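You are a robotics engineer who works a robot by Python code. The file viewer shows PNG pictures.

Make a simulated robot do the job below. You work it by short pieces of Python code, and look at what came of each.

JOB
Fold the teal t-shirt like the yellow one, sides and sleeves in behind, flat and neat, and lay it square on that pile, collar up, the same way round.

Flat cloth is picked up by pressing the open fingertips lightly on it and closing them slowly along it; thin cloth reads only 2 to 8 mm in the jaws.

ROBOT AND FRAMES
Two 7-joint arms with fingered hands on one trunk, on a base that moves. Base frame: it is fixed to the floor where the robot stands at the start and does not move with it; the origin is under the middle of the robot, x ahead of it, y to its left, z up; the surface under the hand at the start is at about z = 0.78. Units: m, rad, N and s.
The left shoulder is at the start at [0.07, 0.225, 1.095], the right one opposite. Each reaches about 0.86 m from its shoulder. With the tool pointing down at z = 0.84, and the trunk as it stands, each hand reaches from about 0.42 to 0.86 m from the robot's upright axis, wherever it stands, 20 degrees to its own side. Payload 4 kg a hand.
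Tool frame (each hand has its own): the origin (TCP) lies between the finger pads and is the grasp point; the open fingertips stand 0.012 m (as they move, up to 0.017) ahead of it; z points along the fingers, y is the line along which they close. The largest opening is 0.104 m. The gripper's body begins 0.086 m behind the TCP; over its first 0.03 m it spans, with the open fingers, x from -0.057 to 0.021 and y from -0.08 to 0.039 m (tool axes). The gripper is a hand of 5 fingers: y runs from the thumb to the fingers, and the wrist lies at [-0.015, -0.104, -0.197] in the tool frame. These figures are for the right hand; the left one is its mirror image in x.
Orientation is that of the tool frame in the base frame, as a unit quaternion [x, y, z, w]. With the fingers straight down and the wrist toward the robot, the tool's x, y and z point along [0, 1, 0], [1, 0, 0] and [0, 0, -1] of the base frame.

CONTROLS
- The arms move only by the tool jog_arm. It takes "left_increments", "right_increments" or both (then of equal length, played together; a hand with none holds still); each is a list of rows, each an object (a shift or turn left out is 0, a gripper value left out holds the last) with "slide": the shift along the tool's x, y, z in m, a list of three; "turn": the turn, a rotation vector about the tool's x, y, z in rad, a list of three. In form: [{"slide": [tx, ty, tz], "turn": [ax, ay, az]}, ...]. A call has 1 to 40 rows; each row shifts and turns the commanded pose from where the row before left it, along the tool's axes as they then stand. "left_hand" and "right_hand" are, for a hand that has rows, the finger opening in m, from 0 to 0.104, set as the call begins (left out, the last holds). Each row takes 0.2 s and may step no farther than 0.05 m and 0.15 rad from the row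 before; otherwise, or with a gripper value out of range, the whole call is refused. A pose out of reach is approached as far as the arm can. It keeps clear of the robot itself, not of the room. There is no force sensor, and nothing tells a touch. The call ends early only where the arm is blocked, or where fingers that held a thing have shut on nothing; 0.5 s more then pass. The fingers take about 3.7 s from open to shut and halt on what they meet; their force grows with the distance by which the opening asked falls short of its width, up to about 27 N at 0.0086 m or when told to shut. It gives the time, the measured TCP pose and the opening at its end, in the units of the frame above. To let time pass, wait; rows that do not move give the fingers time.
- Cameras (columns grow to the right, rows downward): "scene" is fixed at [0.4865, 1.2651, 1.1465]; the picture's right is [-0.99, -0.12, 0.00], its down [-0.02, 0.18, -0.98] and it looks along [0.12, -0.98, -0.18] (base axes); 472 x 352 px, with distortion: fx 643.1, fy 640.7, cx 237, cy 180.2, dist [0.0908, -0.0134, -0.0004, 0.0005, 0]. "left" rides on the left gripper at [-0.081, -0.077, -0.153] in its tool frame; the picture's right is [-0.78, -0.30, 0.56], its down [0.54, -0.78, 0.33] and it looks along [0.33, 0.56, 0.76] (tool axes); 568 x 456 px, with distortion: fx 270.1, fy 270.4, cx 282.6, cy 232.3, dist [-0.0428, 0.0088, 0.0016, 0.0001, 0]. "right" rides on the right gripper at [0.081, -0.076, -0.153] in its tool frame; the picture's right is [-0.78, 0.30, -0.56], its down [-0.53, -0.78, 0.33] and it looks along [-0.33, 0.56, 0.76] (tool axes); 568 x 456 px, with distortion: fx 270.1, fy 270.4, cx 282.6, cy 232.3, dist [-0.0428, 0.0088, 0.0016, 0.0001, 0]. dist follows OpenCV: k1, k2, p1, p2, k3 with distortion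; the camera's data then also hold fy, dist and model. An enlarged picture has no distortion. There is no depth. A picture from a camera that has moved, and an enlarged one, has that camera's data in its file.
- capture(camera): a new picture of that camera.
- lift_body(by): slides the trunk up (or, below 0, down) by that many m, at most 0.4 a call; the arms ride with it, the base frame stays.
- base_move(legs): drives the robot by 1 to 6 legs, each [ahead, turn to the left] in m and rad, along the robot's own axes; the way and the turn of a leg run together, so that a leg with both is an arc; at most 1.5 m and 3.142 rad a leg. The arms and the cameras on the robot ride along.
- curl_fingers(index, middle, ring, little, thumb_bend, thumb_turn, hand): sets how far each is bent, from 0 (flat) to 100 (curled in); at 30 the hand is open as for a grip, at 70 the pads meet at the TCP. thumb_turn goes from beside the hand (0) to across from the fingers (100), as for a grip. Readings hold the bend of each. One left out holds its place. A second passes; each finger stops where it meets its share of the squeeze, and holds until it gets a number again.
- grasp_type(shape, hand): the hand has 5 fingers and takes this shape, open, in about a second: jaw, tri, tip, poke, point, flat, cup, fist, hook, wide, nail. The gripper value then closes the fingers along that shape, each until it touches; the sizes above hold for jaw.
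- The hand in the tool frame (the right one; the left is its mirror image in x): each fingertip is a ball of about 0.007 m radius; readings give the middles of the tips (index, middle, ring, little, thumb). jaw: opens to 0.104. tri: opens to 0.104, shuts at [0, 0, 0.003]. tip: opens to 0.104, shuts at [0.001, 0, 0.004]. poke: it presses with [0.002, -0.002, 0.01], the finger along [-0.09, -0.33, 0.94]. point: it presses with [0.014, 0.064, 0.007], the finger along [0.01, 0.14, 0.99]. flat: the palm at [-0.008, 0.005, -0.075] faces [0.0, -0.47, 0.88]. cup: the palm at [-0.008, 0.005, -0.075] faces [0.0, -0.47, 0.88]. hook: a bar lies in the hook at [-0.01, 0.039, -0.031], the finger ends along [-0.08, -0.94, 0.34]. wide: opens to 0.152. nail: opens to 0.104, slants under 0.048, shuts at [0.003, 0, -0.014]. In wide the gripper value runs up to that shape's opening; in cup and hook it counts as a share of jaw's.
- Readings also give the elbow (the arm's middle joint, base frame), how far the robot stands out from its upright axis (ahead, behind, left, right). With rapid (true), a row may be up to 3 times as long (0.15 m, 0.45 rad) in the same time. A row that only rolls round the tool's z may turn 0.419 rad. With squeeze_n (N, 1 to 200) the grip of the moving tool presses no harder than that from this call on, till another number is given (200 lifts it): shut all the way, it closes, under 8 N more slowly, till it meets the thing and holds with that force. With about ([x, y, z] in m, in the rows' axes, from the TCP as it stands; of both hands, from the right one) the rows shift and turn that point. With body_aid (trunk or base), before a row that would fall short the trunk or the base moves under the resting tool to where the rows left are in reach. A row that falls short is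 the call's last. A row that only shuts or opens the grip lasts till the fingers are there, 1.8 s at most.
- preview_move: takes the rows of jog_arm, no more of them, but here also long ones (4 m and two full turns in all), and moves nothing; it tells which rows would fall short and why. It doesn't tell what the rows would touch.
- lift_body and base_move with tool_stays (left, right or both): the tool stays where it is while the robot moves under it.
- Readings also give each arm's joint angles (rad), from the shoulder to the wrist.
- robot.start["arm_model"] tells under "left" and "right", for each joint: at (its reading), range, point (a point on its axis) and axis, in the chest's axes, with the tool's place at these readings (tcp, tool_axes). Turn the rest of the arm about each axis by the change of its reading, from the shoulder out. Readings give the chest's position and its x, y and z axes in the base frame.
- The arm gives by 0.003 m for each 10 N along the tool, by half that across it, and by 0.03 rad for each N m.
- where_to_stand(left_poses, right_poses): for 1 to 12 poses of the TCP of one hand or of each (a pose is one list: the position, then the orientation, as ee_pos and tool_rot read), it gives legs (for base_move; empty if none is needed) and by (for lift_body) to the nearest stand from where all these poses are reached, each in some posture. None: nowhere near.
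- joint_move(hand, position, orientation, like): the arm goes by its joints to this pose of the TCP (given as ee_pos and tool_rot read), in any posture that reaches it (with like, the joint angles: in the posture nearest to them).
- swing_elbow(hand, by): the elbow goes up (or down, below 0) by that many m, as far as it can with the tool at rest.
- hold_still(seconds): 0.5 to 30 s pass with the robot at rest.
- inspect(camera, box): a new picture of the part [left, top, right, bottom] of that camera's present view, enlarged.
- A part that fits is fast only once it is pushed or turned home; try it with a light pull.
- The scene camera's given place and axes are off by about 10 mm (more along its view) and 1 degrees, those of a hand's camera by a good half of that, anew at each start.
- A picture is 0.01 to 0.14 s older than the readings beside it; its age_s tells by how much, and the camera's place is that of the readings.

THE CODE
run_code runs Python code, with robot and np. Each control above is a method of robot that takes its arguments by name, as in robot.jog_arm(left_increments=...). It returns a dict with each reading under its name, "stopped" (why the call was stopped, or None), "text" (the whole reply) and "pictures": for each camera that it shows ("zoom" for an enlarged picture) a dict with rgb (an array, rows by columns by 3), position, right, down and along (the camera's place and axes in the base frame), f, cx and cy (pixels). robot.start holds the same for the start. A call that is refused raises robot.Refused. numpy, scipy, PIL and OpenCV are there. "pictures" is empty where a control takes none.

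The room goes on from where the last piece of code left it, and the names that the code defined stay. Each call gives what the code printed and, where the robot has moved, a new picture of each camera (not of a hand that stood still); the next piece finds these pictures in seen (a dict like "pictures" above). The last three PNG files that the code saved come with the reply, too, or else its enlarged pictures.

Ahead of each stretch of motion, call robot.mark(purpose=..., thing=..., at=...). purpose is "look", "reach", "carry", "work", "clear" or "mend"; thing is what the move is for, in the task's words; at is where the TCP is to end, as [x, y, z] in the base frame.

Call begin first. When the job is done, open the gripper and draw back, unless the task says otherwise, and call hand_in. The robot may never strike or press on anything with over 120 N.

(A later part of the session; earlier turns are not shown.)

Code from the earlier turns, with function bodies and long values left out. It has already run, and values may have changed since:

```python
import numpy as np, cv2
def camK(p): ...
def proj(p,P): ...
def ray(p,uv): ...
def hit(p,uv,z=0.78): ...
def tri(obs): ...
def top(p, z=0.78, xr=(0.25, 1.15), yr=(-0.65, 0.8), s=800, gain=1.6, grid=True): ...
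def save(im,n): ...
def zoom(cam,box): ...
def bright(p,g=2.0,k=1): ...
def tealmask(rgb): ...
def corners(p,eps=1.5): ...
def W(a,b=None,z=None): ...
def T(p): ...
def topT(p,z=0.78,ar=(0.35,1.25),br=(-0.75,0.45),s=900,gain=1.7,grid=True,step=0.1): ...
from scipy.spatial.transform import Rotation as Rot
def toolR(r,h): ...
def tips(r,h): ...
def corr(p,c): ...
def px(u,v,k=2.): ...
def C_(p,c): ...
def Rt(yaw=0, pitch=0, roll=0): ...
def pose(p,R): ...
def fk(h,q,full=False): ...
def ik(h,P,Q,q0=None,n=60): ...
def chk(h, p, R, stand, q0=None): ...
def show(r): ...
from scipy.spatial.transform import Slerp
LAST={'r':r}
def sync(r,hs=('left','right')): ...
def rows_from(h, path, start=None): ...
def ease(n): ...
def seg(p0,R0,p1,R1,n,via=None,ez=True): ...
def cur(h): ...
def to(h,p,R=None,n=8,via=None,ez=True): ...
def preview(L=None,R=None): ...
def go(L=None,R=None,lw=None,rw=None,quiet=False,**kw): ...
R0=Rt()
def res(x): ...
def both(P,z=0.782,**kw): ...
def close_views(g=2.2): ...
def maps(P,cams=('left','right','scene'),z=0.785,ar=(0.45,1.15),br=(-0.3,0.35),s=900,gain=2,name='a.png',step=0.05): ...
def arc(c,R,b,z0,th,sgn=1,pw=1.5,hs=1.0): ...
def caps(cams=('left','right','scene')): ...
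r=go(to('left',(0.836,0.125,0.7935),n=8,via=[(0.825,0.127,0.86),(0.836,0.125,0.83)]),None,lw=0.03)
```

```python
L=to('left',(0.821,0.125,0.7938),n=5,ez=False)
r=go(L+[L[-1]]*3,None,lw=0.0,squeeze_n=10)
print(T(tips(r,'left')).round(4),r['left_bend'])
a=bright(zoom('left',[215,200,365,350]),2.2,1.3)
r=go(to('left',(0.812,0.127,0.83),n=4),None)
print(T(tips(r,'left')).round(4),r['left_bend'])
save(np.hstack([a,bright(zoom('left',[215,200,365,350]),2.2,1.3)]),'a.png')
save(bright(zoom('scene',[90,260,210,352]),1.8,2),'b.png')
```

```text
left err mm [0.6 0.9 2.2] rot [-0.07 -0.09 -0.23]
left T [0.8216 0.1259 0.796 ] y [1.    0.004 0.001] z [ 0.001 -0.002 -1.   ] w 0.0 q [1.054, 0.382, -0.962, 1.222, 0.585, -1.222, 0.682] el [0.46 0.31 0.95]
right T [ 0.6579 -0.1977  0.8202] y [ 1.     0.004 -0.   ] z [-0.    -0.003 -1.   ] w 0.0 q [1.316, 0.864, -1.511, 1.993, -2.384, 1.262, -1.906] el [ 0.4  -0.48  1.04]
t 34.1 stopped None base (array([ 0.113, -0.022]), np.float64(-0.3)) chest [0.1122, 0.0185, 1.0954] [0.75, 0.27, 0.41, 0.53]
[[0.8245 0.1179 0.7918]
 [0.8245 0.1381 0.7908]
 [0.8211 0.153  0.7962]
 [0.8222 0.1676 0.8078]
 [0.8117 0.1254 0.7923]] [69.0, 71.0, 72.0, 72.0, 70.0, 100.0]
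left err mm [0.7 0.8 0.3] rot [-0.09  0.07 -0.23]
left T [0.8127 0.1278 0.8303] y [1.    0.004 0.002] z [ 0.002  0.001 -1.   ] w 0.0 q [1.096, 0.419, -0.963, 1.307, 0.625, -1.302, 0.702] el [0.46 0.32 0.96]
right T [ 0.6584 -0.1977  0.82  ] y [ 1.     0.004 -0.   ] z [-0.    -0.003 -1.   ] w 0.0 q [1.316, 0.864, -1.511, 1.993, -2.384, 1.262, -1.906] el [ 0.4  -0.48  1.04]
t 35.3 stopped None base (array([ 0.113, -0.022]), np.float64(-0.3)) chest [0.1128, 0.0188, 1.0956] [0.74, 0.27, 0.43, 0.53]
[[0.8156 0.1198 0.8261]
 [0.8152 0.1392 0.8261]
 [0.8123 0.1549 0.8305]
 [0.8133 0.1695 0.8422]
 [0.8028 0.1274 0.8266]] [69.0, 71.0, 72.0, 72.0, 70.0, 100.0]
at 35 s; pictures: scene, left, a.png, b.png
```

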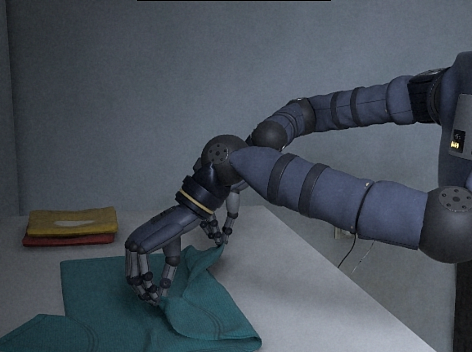

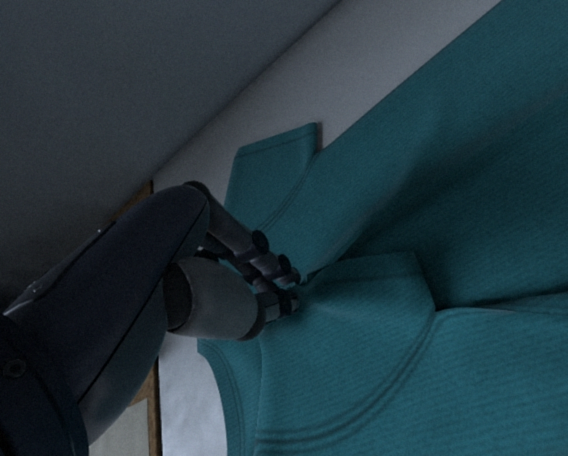

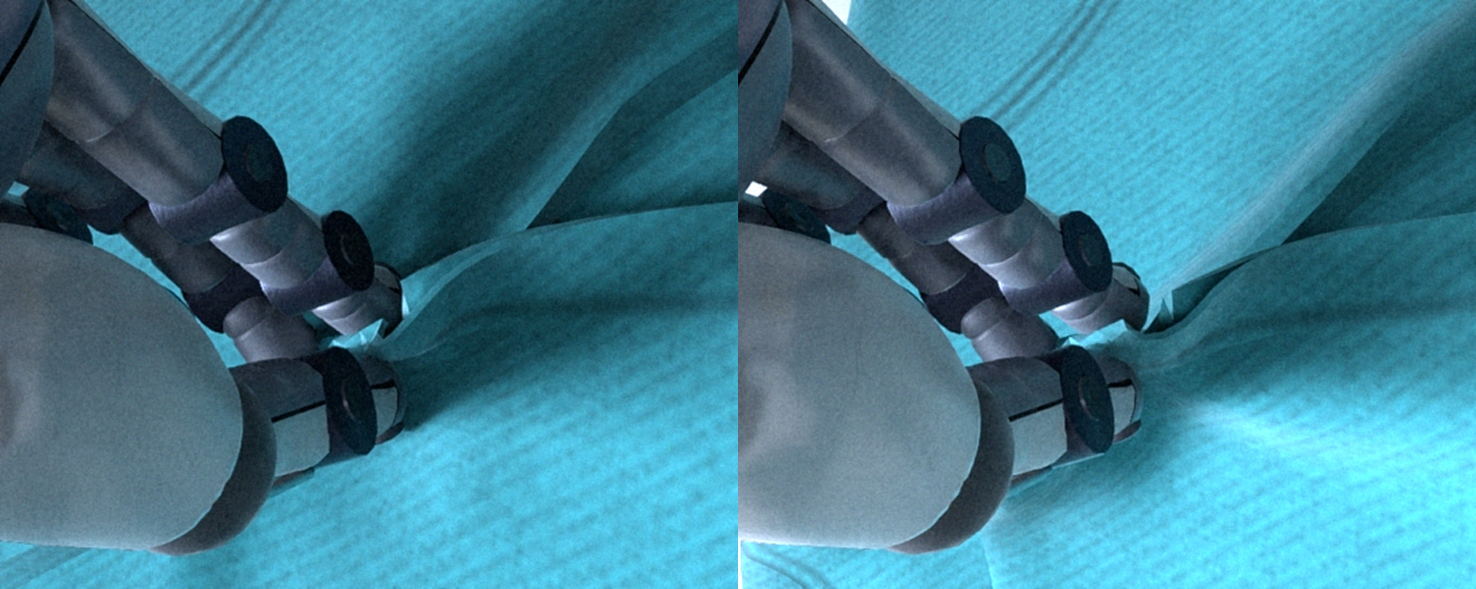

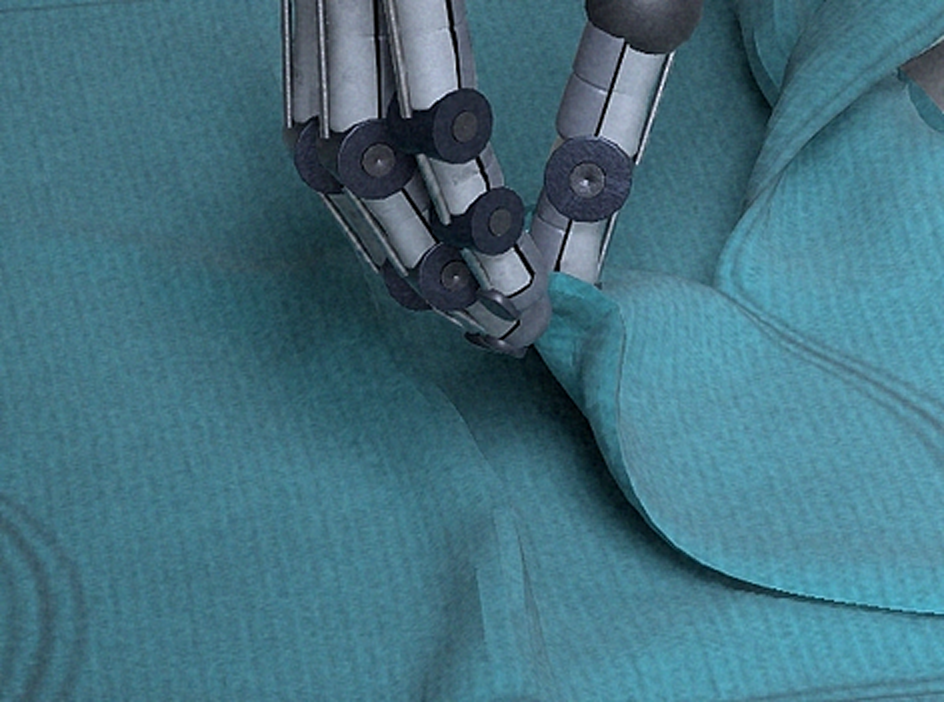

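```python
save(bright(zoom('left',[255,245,350,325]),2.8,2),'a.png')
save(bright(zoom('scene',[115,270,190,335]),2.4,2),'b.png')
maps(caps(),z=0.786,ar=(0.55,1.1),name='c.png')
```

```text
at 35 s; pictures: a.png, b.png, c.png
```

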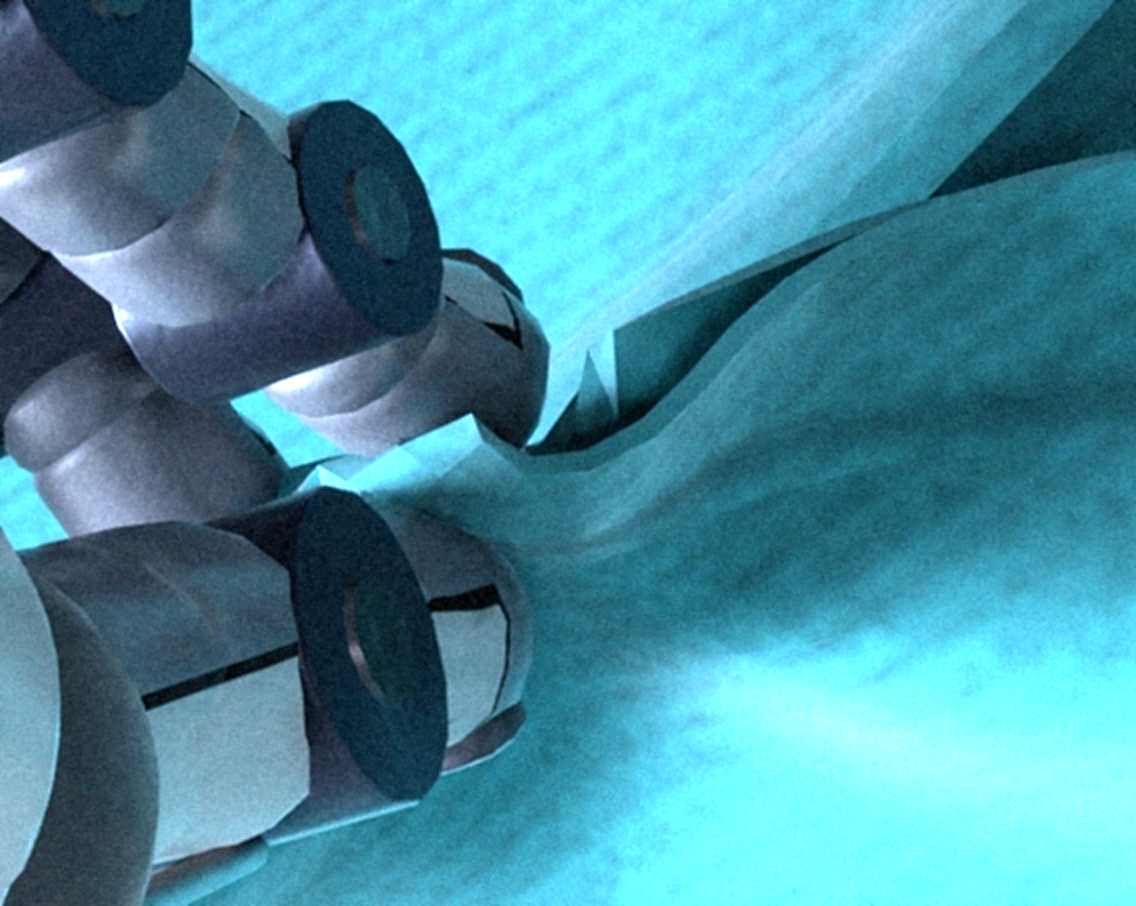

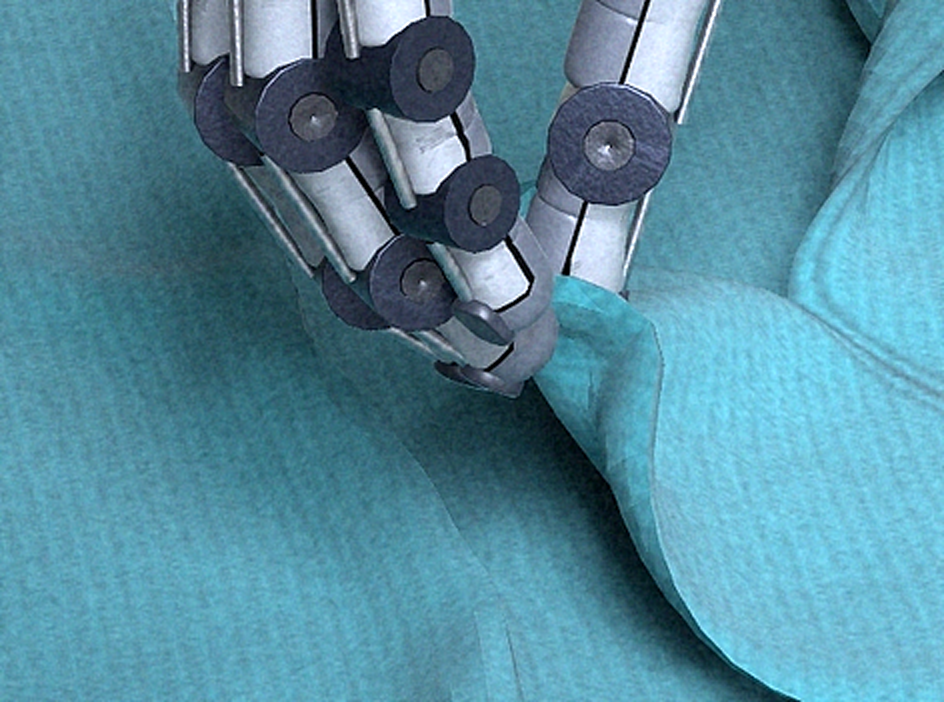

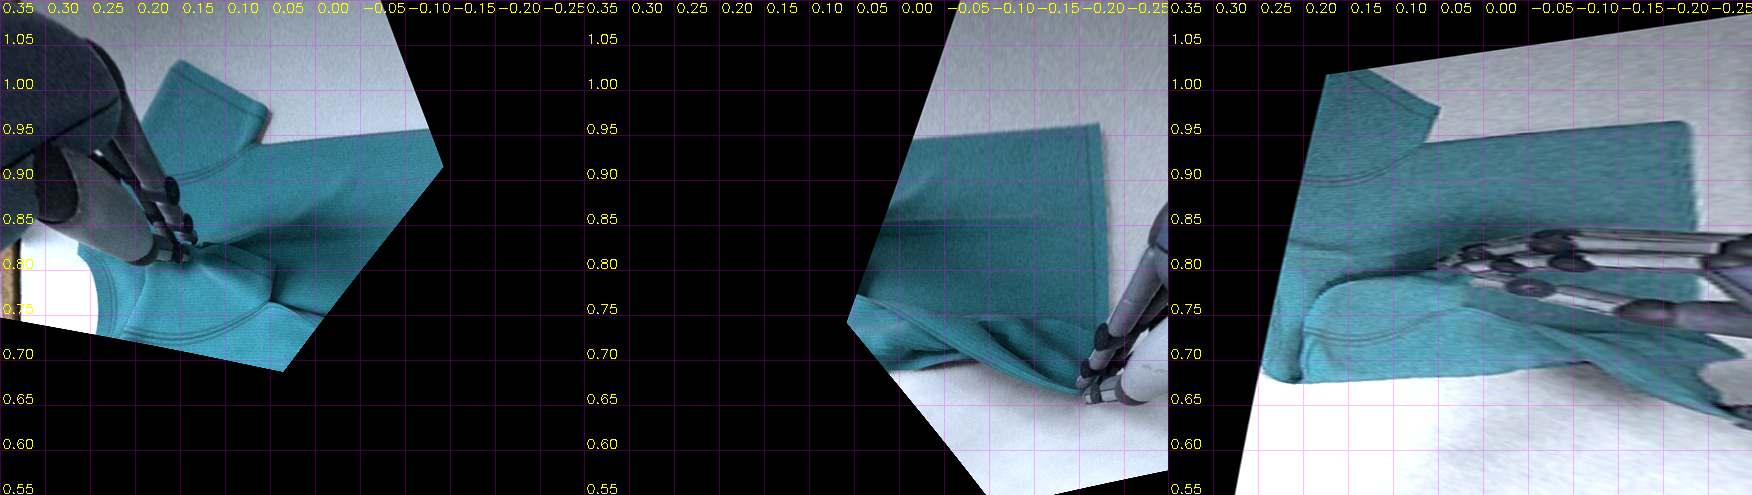

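```python
def curve(p0,pts,R0_,R1_,n):
    from scipy.interpolate import CubicSpline
    P=np.vstack([p0,pts]); d=np.r_[0,np.cumsum(np.linalg.norm(np.diff(P,axis=0),axis=1))]
    u=np.linspace(0,1,len(P)); cs=CubicSpline(u,P,bc_type='natural'); sl=Slerp([0,1],Rot.from_matrix([R0_,R1_]))
    return [(cs(t),sl(min(t,1)).as_matrix()) for t in ease(n)]
pl,Rl=cur('left'); pr,Rr_=cur('right')
for pit in (0,-10,-18):
    L=curve(pl,[(0.76,0.133,0.895),(0.68,0.14,0.935),(0.60,0.144,0.90),(0.535,0.145,0.85),(0.483,0.145,0.825)],Rl,Rt(0,pit),18)
    Rr=curve(pr,[(0.658,-0.202,0.84),(0.652,-0.207,0.855),(0.633,-0.213,0.85),(0.607,-0.217,0.832),(0.585,-0.218,0.82)],Rr_,R0,18)
    x=preview(L,Rr)
```

```text
left hand would fall short: row 16, 17, 18 (row 16: joint 4 at its end (1 is at the shoulder); short by 0.011 m and 0.0 rad; the last pose is in reach with the trunk moved by 0.1 m; with body_aid the robot looks for a place from which the rows are in reach)
left fingertips at the last pose, as now bent (base frame): [[0.413, 0.291, 0.821], [0.407, 0.31, 0.821], [0.399, 0.324, 0.825], [0.395, 0.338, 0.837], [0.398, 0.294, 0.821]]
right fingertips at the last pose, as now bent (base frame): [[0.625, -0.004, 0.817], [0.629, -0.021, 0.817], [0.633, -0.037, 0.82], [0.64, -0.05, 0.833], [0.617, -0.014, 0.817]]
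every row is in reach
left fingertips at the last pose, as now bent (base frame): [[0.413, 0.291, 0.821], [0.406, 0.31, 0.821], [0.399, 0.324, 0.825], [0.397, 0.338, 0.837], [0.398, 0.294, 0.823]]
right fingertips at the last pose, as now bent (base frame): [[0.625, -0.004, 0.817], [0.629, -0.021, 0.817], [0.633, -0.037, 0.82], [0.64, -0.05, 0.833], [0.617, -0.014, 0.817]]
every row is in reach
left fingertips at the last pose, as now bent (base frame): [[0.412, 0.291, 0.82], [0.405, 0.31, 0.82], [0.399, 0.324, 0.825], [0.398, 0.339, 0.836], [0.398, 0.294, 0.824]]
right fingertips at the last pose, as now bent (base frame): [[0.625, -0.004, 0.817], [0.629, -0.021, 0.817], [0.633, -0.037, 0.82], [0.64, -0.05, 0.833], [0.617, -0.014, 0.817]]
at 35 s; pictures: scene
```

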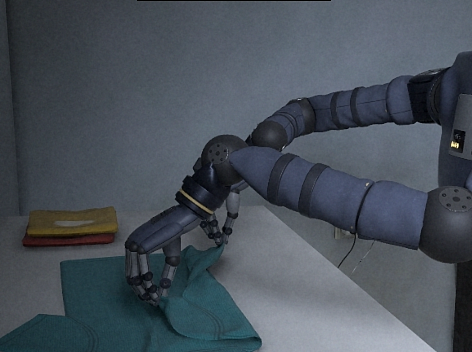

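```python
L=curve(pl,[(0.76,0.133,0.895),(0.68,0.14,0.935),(0.60,0.144,0.90),(0.535,0.145,0.85),(0.483,0.145,0.825)],Rl,Rt(0,-11),18)
Rr=curve(pr,[(0.658,-0.202,0.84),(0.652,-0.207,0.855),(0.633,-0.213,0.85),(0.607,-0.217,0.832),(0.585,-0.218,0.82)],Rr_,R0,18)
robot.mark(purpose='mend',thing='teal t-shirt, open near flap out flat',at=W(0.483,0.145,0.825).tolist())
r=go(L[:6],Rr[:6])
save(bright(zoom('scene',[40,170,330,352]),1.8,2),'b.png')
```

```text
left err mm [ 0.2  0.6 -0. ] rot [-0.11 -0.12  0.09]
right err mm [ 0.4 -0.   0.1] rot [ 0.03 -0.16 -0.23]
left T [0.724  0.1371 0.9216] y [ 0.998 -0.002 -0.055] z [-0.055 -0.002 -0.998] w 0.0 q [1.136, 0.555, -0.864, 1.705, 0.763, -1.662, 0.798] el [0.45 0.36 0.99]
right T [ 0.6568 -0.2043  0.849 ] y [ 1.     0.004 -0.   ] z [-0.    -0.003 -1.   ] w 0.0 q [1.363, 0.89, -1.48, 2.019, -2.314, 1.299, -1.939] el [ 0.4  -0.49  1.05]
t 37.0 stopped None base (array([ 0.113, -0.022]), np.float64(-0.3)) chest [0.1127, 0.0188, 1.0956] [0.66, 0.27, 0.47, 0.54]
at 37 s; pictures: scene, right, left, b.png
```

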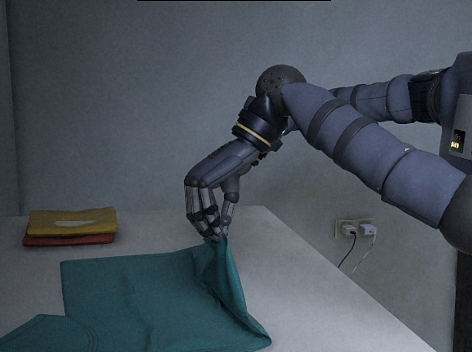

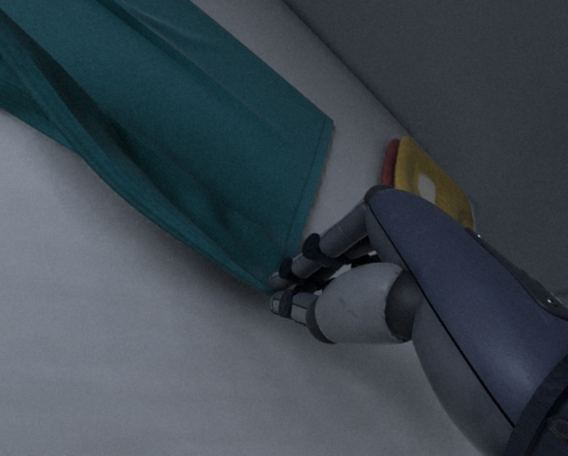

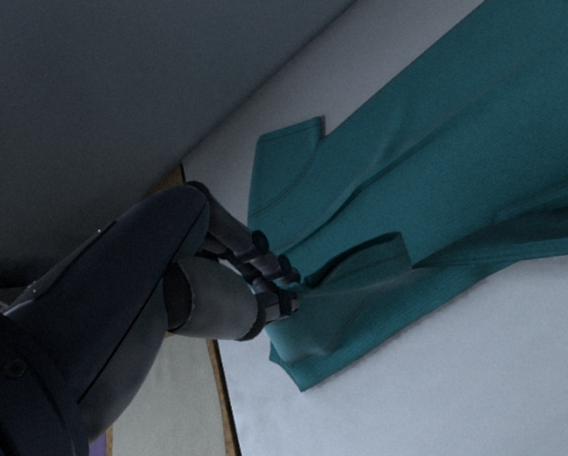

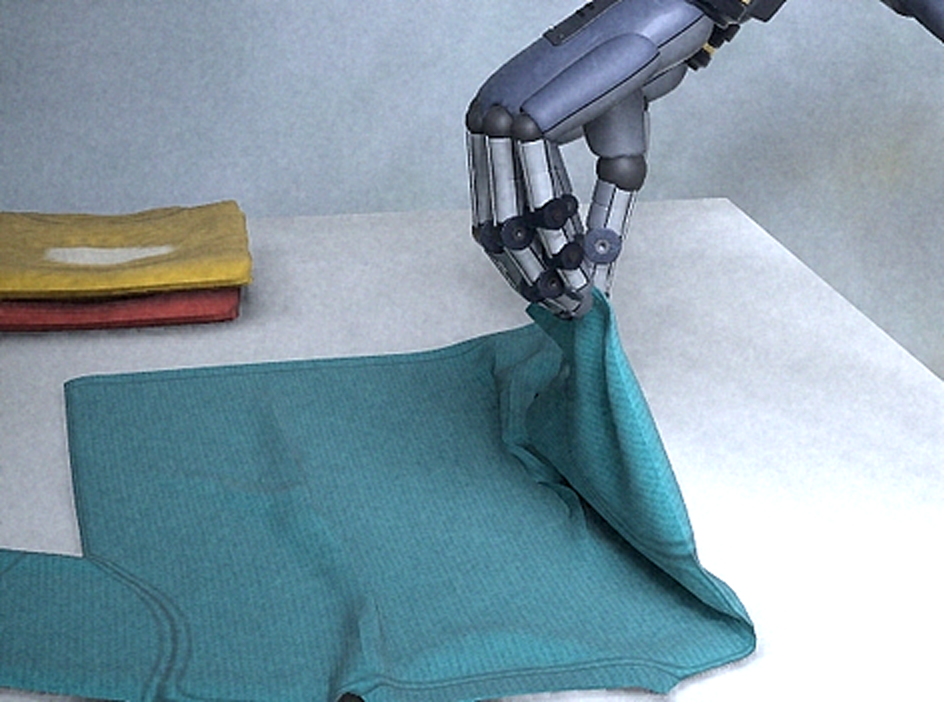

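```python
r=go(L[6:],Rr[6:])
save(bright(zoom('scene',[40,190,400,352]),1.7,2),'b.png')
maps(caps(),z=0.785,ar=(0.45,1.1),name='c.png')
```

```text
left err mm [1.  0.4 0.1] rot [-0.04 -0.04 -0.15]
right err mm [ 0.3 -0.3 -0.1] rot [ 0.03 -0.16 -0.23]
left T [0.484  0.1454 0.8251] y [ 0.982  0.003 -0.19 ] z [-0.19  -0.001 -0.982] w 0.0 q [0.728, 0.853, -0.913, 2.48, 0.745, -1.826, 1.239] el [0.35 0.44 0.93]
right T [ 0.5853 -0.2183  0.8199] y [ 1.     0.004 -0.   ] z [-0.    -0.003 -1.   ] w 0.0 q [1.271, 1.03, -1.52, 2.262, -2.449, 1.319, -1.813] el [ 0.36 -0.52  1.04]
t 41.4 stopped None base (array([ 0.113, -0.022]), np.float64(-0.3)) chest [0.1129, 0.0188, 1.0951] [0.52, 0.27, 0.54, 0.56]
at 41 s; pictures: scene, right, left, b.png, c.png
```

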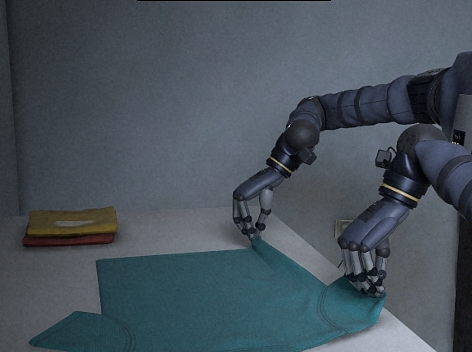

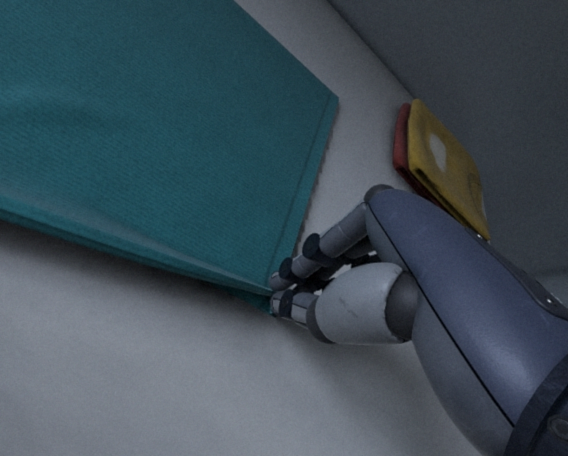

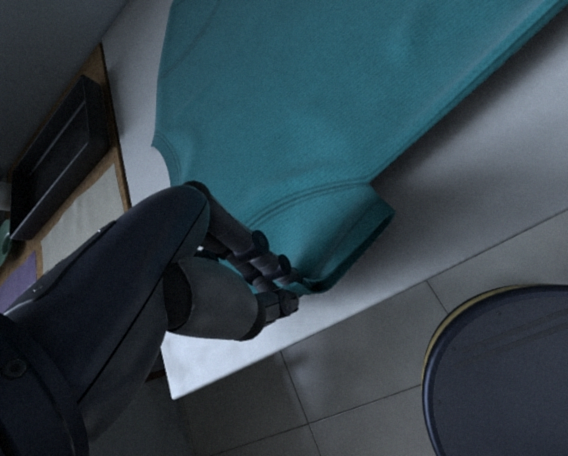

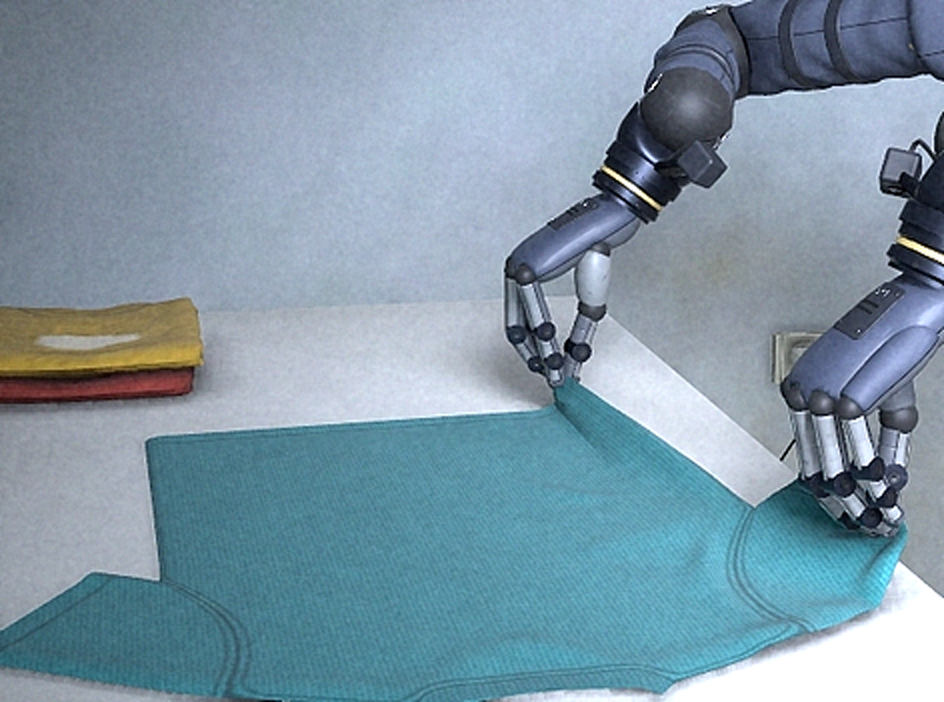

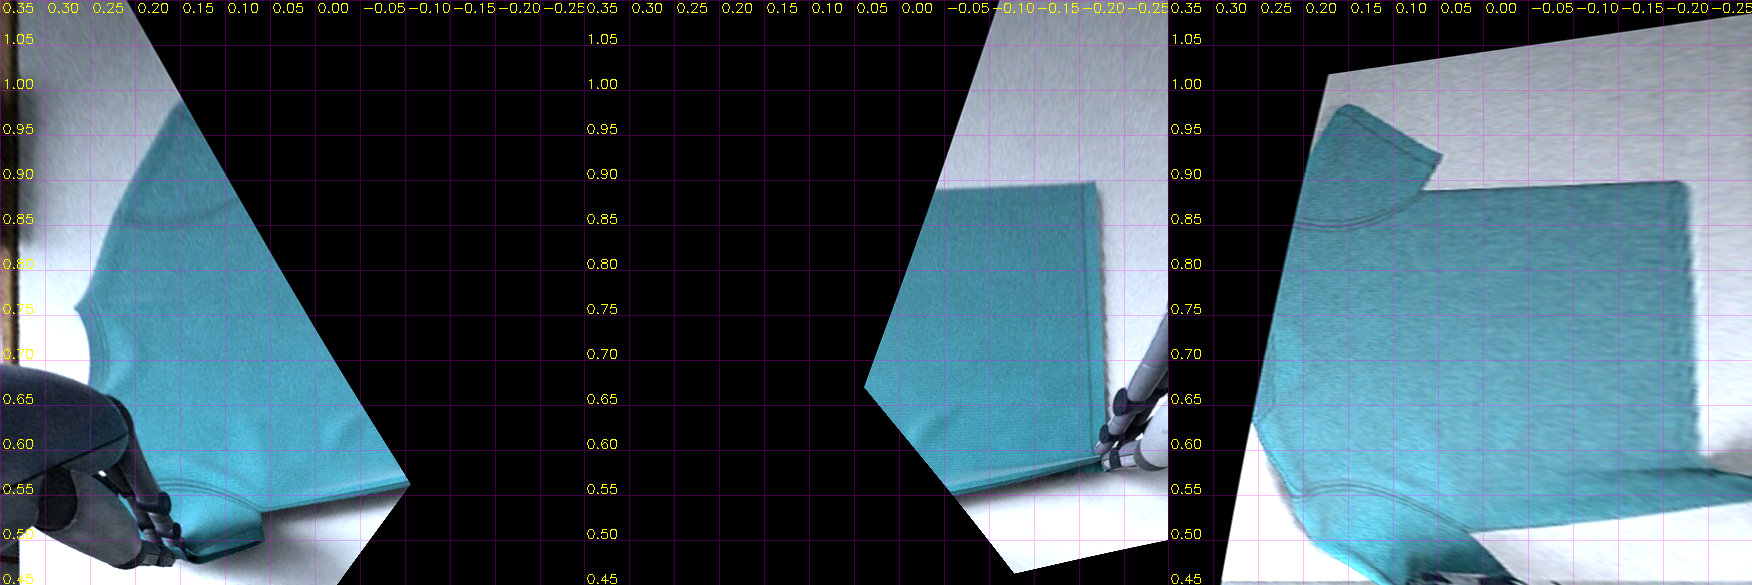

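```python
ths=[28,40,53,66,78,90,102,114,126,138,149,158]
n=len(ths); sl=Slerp([0,1],Rot.from_matrix([cur('left')[1],R0]))
L=[(arc(0.603,0.152-0.010*max(0,(t-90)/70),0.145,0.788,t,pw=1.35),sl(min(1,(i+1)/6)).as_matrix()) for i,t in enumerate(ths)]
thr=[54,60,67,74,82,90,100,110,120,130,139,146]
Rr=[(arc(0.616,0.066-0.008*max(0,(t-90)/60),-0.218,0.788,t,pw=1.35),R0) for t in thr]
print(np.hstack([np.array([p for p,_ in L]),np.array([p for p,_ in Rr])]).round(3))
robot.mark(purpose='work',thing='teal t-shirt, fold near side and sleeve in',at=W(0.738,0.145,0.806).tolist())
r=go(L,Rr)
save(bright(zoom('scene',[90,190,380,352]),1.7,2),'b.png')
Pn=caps(); maps(Pn,z=0.788,ar=(0.5,1.05),name='c.png')
```

```text
[[ 0.486  0.145  0.85   0.583 -0.218  0.834]
 [ 0.504  0.145  0.871  0.587 -0.218  0.837]
 [ 0.525  0.145  0.891  0.593 -0.218  0.842]
 [ 0.548  0.145  0.911  0.599 -0.218  0.846]
 [ 0.573  0.145  0.927  0.607 -0.218  0.851]
 [ 0.603  0.145  0.94   0.616 -0.218  0.854]
 [ 0.632  0.145  0.926  0.627 -0.218  0.848]
 [ 0.656  0.145  0.908  0.635 -0.218  0.842]
 [ 0.677  0.145  0.889  0.643 -0.218  0.834]
 [ 0.694  0.145  0.87   0.649 -0.218  0.827]
 [ 0.709  0.145  0.852  0.654 -0.218  0.821]
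 [ 0.721  0.145  0.835  0.658 -0.218  0.816]]
left err mm [0.7 0.5 0. ] rot [ 0.03 -0.16 -0.14]
right err mm [ 0.1  0.1 -0. ] rot [ 0.09 -0.07 -0.3 ]
left T [0.7213 0.1455 0.8355] y [ 1.     0.002 -0.   ] z [-0.    -0.003 -1.   ] w 0.0 q [1.018, 0.653, -1.009, 1.754, 0.661, -1.426, 0.902] el [0.42 0.39 0.96]
right T [ 0.6577 -0.2179  0.816 ] y [ 1.     0.005 -0.002] z [-0.002 -0.001 -1.   ] w 0.0 q [1.318, 0.92, -1.527, 1.997, -2.375, 1.216, -1.934] el [ 0.39 -0.5   1.04]
t 44.3 stopped None base (array([ 0.113, -0.022]), np.float64(-0.3)) chest [0.1129, 0.0189, 1.0953] [0.65, 0.27, 0.49, 0.54]
at 45 s; pictures: scene, right, left, b.png, c.png
```

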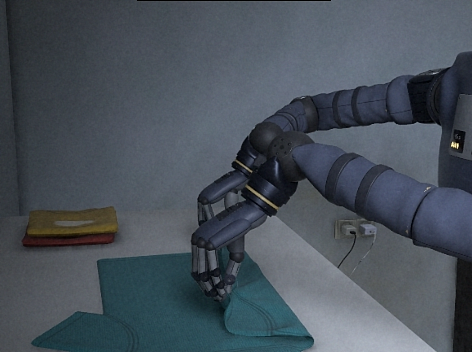

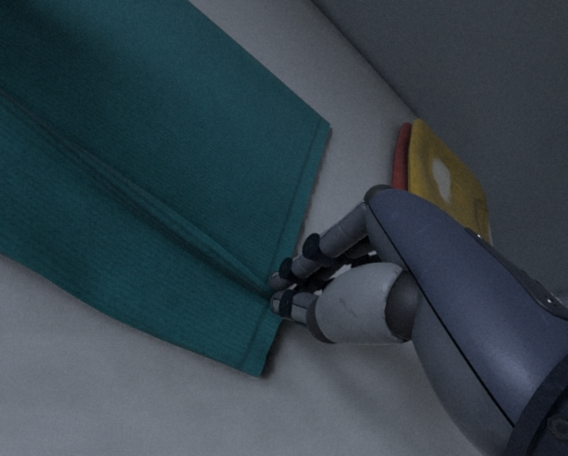

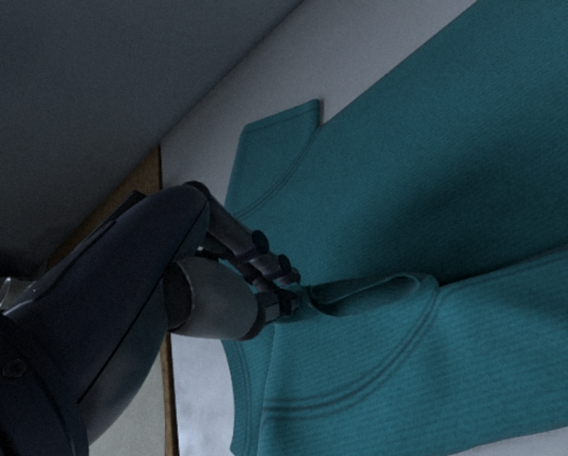

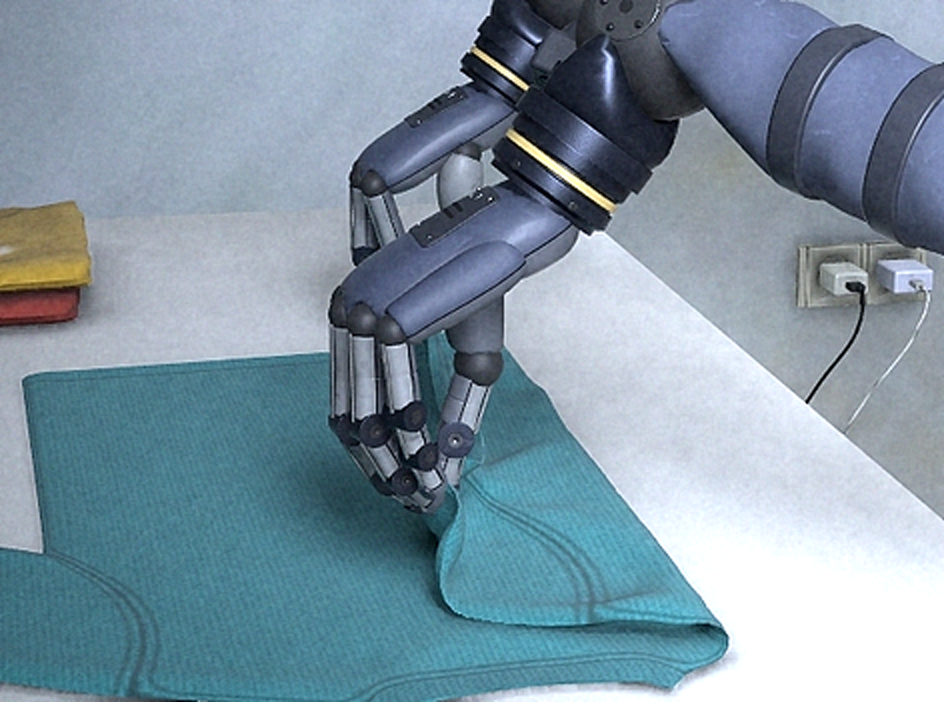

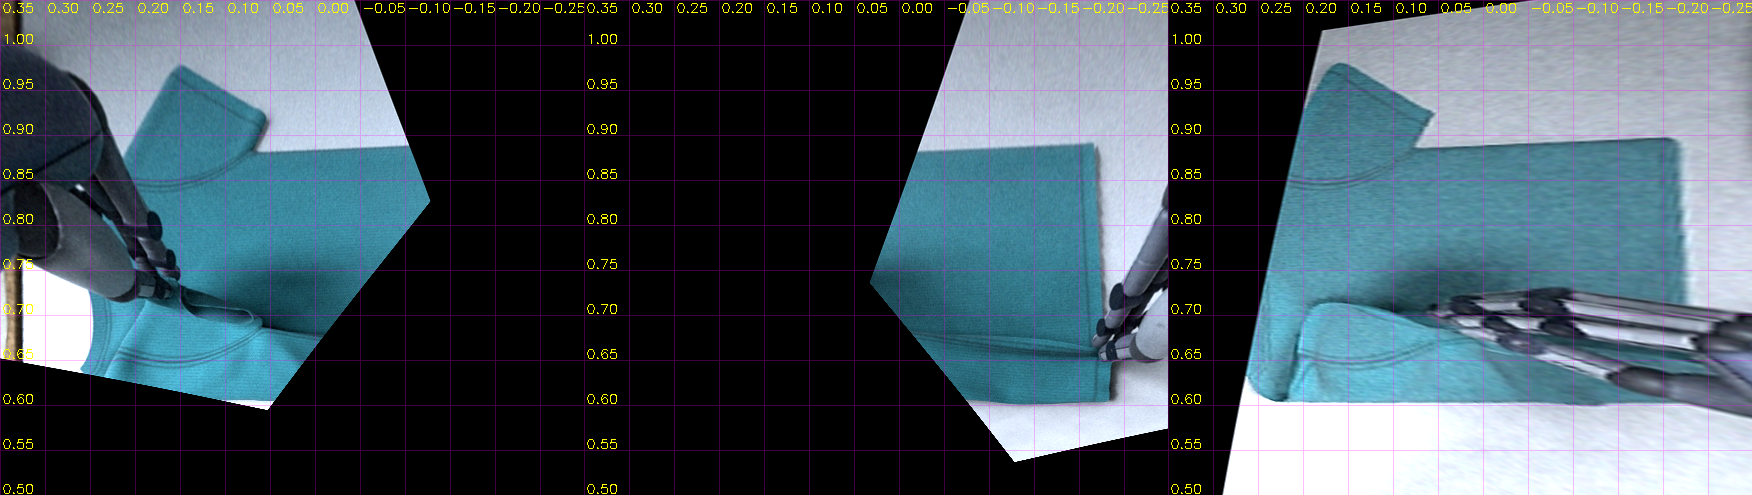

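```python
r=go(to('left',(0.741,0.145,0.805),n=4,via=(0.734,0.145,0.82)),to('right',(0.676,-0.218,0.802),n=4,via=(0.669,-0.218,0.81)),quiet=True)
robot.mark(purpose='clear',thing='teal t-shirt, near side folded',at=W(0.76,0.145,0.83).tolist())
L=to('left',(0.756,0.145,0.808),n=6,ez=False); Rr=to('right',(0.690,-0.218,0.805),n=6,ez=False)
L+=seg(L[-1][0],R0,(0.764,0.145,0.83),R0,3); Rr+=seg(Rr[-1][0],R0,(0.695,-0.218,0.826),R0,3)
r=go(L,Rr,lw=0.032,rw=0.032)
close_views()
save(bright(zoom('scene',[90,190,380,352]),1.7,2),'b.png')
Pn=caps(); maps(Pn,z=0.788,ar=(0.5,1.05),name='c.png')
```

```text
left err mm [ 0.9  0.7 -0.1] rot [-0.07 -0.09 -0.23]
right err mm [-0.1 -0.3  0.3] rot [ 0.03 -0.16 -0.3 ]
left T [0.7649 0.1457 0.8299] y [1.    0.004 0.001] z [ 0.001 -0.002 -1.   ] w 0.0331 q [1.054, 0.571, -1.005, 1.557, 0.661, -1.354, 0.812] el [0.44 0.37 0.96]
right T [ 0.6949 -0.2183  0.8263] y [ 1.     0.005 -0.   ] z [-0.    -0.003 -1.   ] w 0.0325 q [1.349, 0.859, -1.508, 1.859, -2.316, 1.187, -2.018] el [ 0.41 -0.48  1.05]
t 48.3 stopped None base (array([ 0.113, -0.022]), np.float64(-0.3)) chest [0.1128, 0.0189, 1.0953] [0.71, 0.27, 0.47, 0.53]
at 48 s; pictures: scene, right, left, a.png, b.png, c.png
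```

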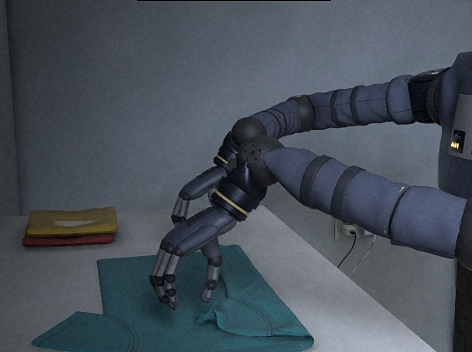

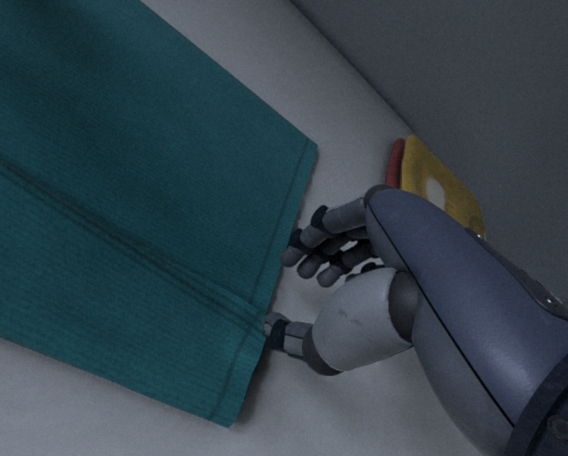

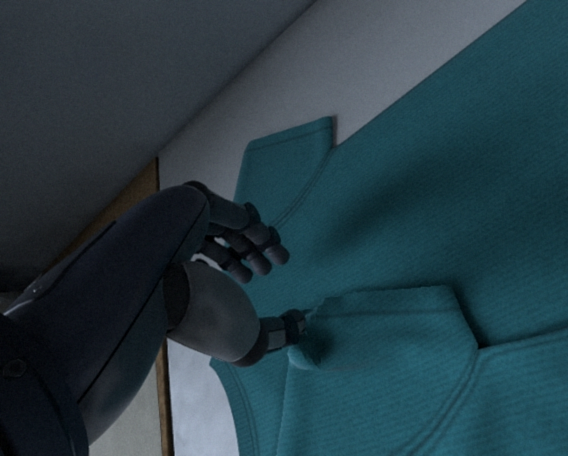

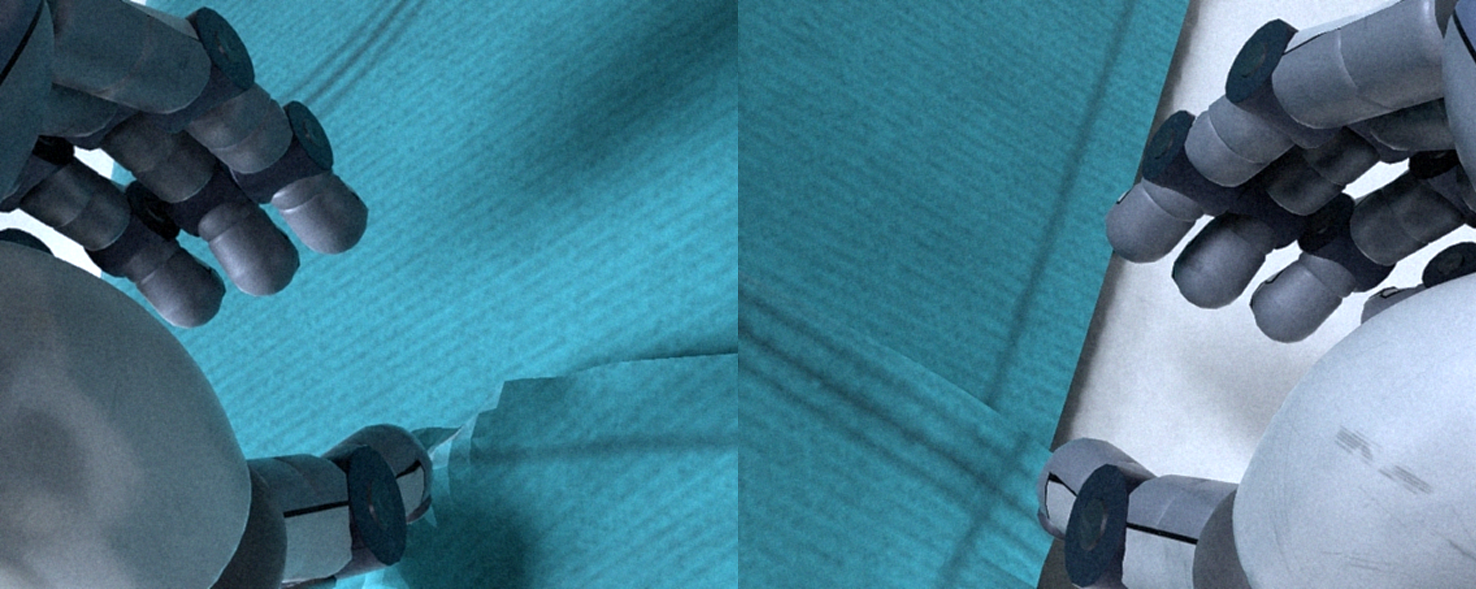

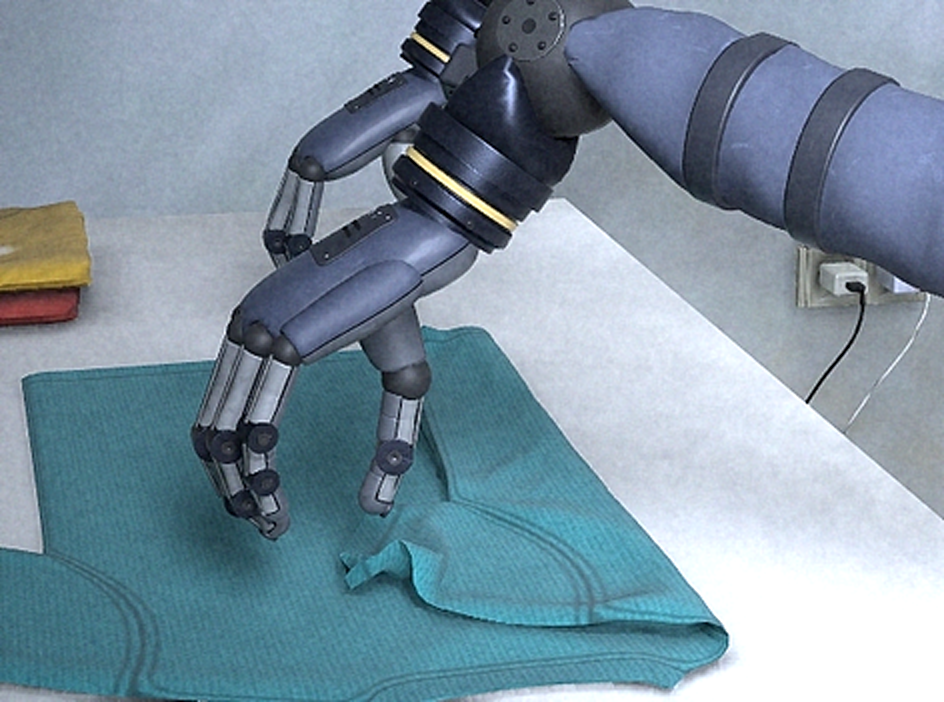

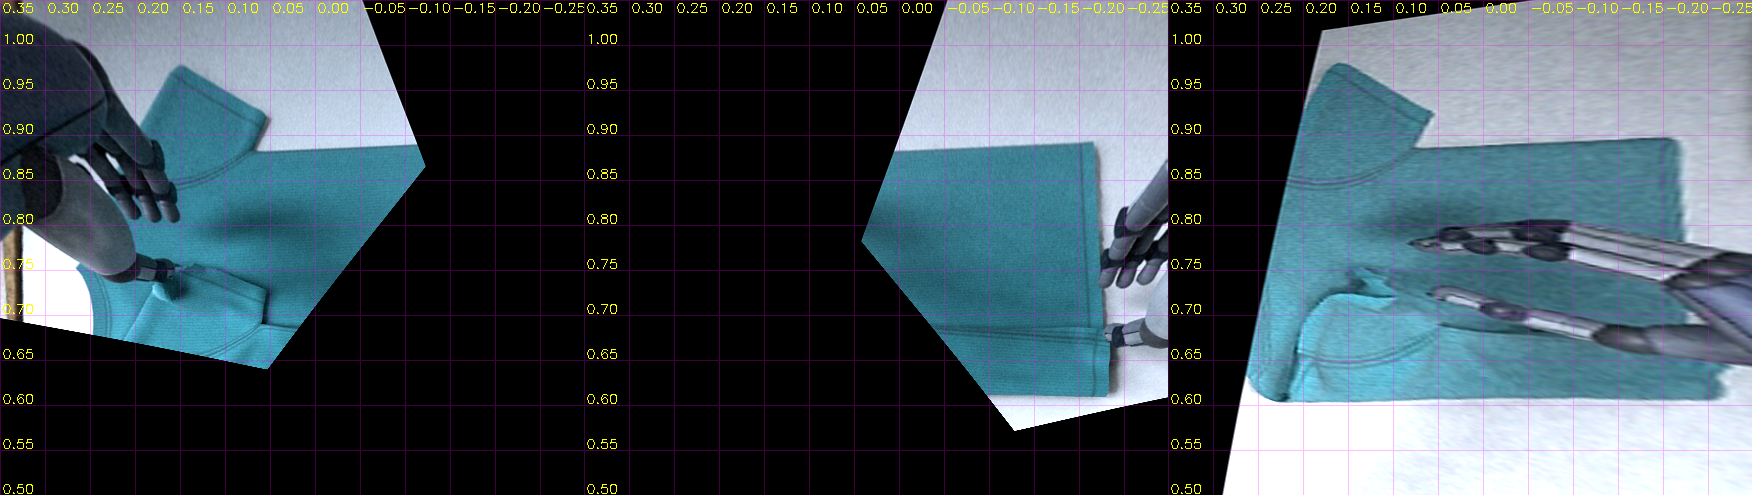

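```python
robot.mark(purpose='reach',thing='teal t-shirt, far sleeve and hem corner',at=W(0.965,0.14,0.80).tolist())
r=robot.base_move(legs=[[0.112,0.0]]); show(r); sync(r); LAST['r']=r
Pn=caps(); maps(Pn,z=0.785,ar=(0.55,1.1),name='c.png')
for c in ('left','right','scene'):
    p=Pn[c]; k=corners(p); print(c,T(hit(C_(p,c),k,0.785))[:,:2].round(3).tolist())
```

```text
left T [0.8752 0.1467 0.8304] y [1.    0.004 0.001] z [ 0.001 -0.002 -1.   ] w 0.0331 q [1.054, 0.571, -1.007, 1.559, 0.66, -1.354, 0.812] el [0.55 0.37 0.96]
right T [ 0.8058 -0.2169  0.8266] y [ 1.     0.005 -0.   ] z [-0.    -0.003 -1.   ] w 0.0325 q [1.349, 0.857, -1.508, 1.857, -2.316, 1.187, -2.018] el [ 0.52 -0.48  1.05]
t 50.1 stopped None base (array([ 0.224, -0.021]), np.float64(0.1)) chest [0.2165, 0.0561, 1.0953] [0.71, 0.27, 0.47, 0.53]
left [[0.89, -0.053], [0.885, 0.043], [0.886, 0.069], [0.888, 0.07], [0.917, 0.057], [0.924, 0.055], [0.954, 0.104], [0.981, 0.153], [0.964, 0.168], [0.953, 0.159], [0.945, 0.16], [0.944, 0.164], [0.927, 0.156], [0.92, 0.156], [0.917, 0.161], [0.918, 0.169], [0.941, 0.181], [0.933, 0.181], [0.924, 0.176], [0.919, 0.178], [0.916, 0.185], [0.92, 0.192], [0.899, 0.204], [0.897, 0.208], [0.882, 0.206], [0.877, 0.202], [0.874, 0.203], [0.877, 0.198], [0.872, 0.194], [0.869, 0.196], [0.868, 0.193], [0.867, 0.196], [0.862, 0.179], [0.857, 0.18], [0.852, 0.177], [0.85, 0.191], [0.853, 0.203], [0.849, 0.211], [0.847, 0.229], [0.788, 0.249], [0.75, 0.054]]
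right [[0.885, 0.038], [0.682, -0.126], [0.705, -0.227], [0.789, -0.223], [0.811, -0.221], [0.847, -0.221], [0.848, -0.219], [0.887, -0.218], [0.897, -0.215]]
scene [[0.603, 0.22], [0.61, -0.002], [0.608, -0.245], [0.611, -0.261], [0.635, -0.259], [0.642, -0.276], [0.66, -0.264], [0.667, -0.281], [0.674, -0.243], [0.685, -0.223], [0.802, -0.22], [0.801, -0.172], [0.811, -0.136], [0.82, -0.047], [0.831, -0.008], [0.838, 0.046], [0.846, 0.057], [0.858, 0.033], [0.857, 0.015], [0.846, -0.047], [0.84, -0.155], [0.835, -0.166], [0.845, -0.215], [0.878, -0.222], [0.891, -0.205], [0.894, -0.18], [0.883, 0.066], [0.886, 0.074], [0.905, 0.073], [0.911, 0.06], [0.926, 0.052], [0.976, 0.139], [0.979, 0.155], [0.972, 0.166], [0.931, 0.192], [0.631, 0.257], [0.608, 0.236]]
at 50 s; pictures: scene, right, left, c.png
```

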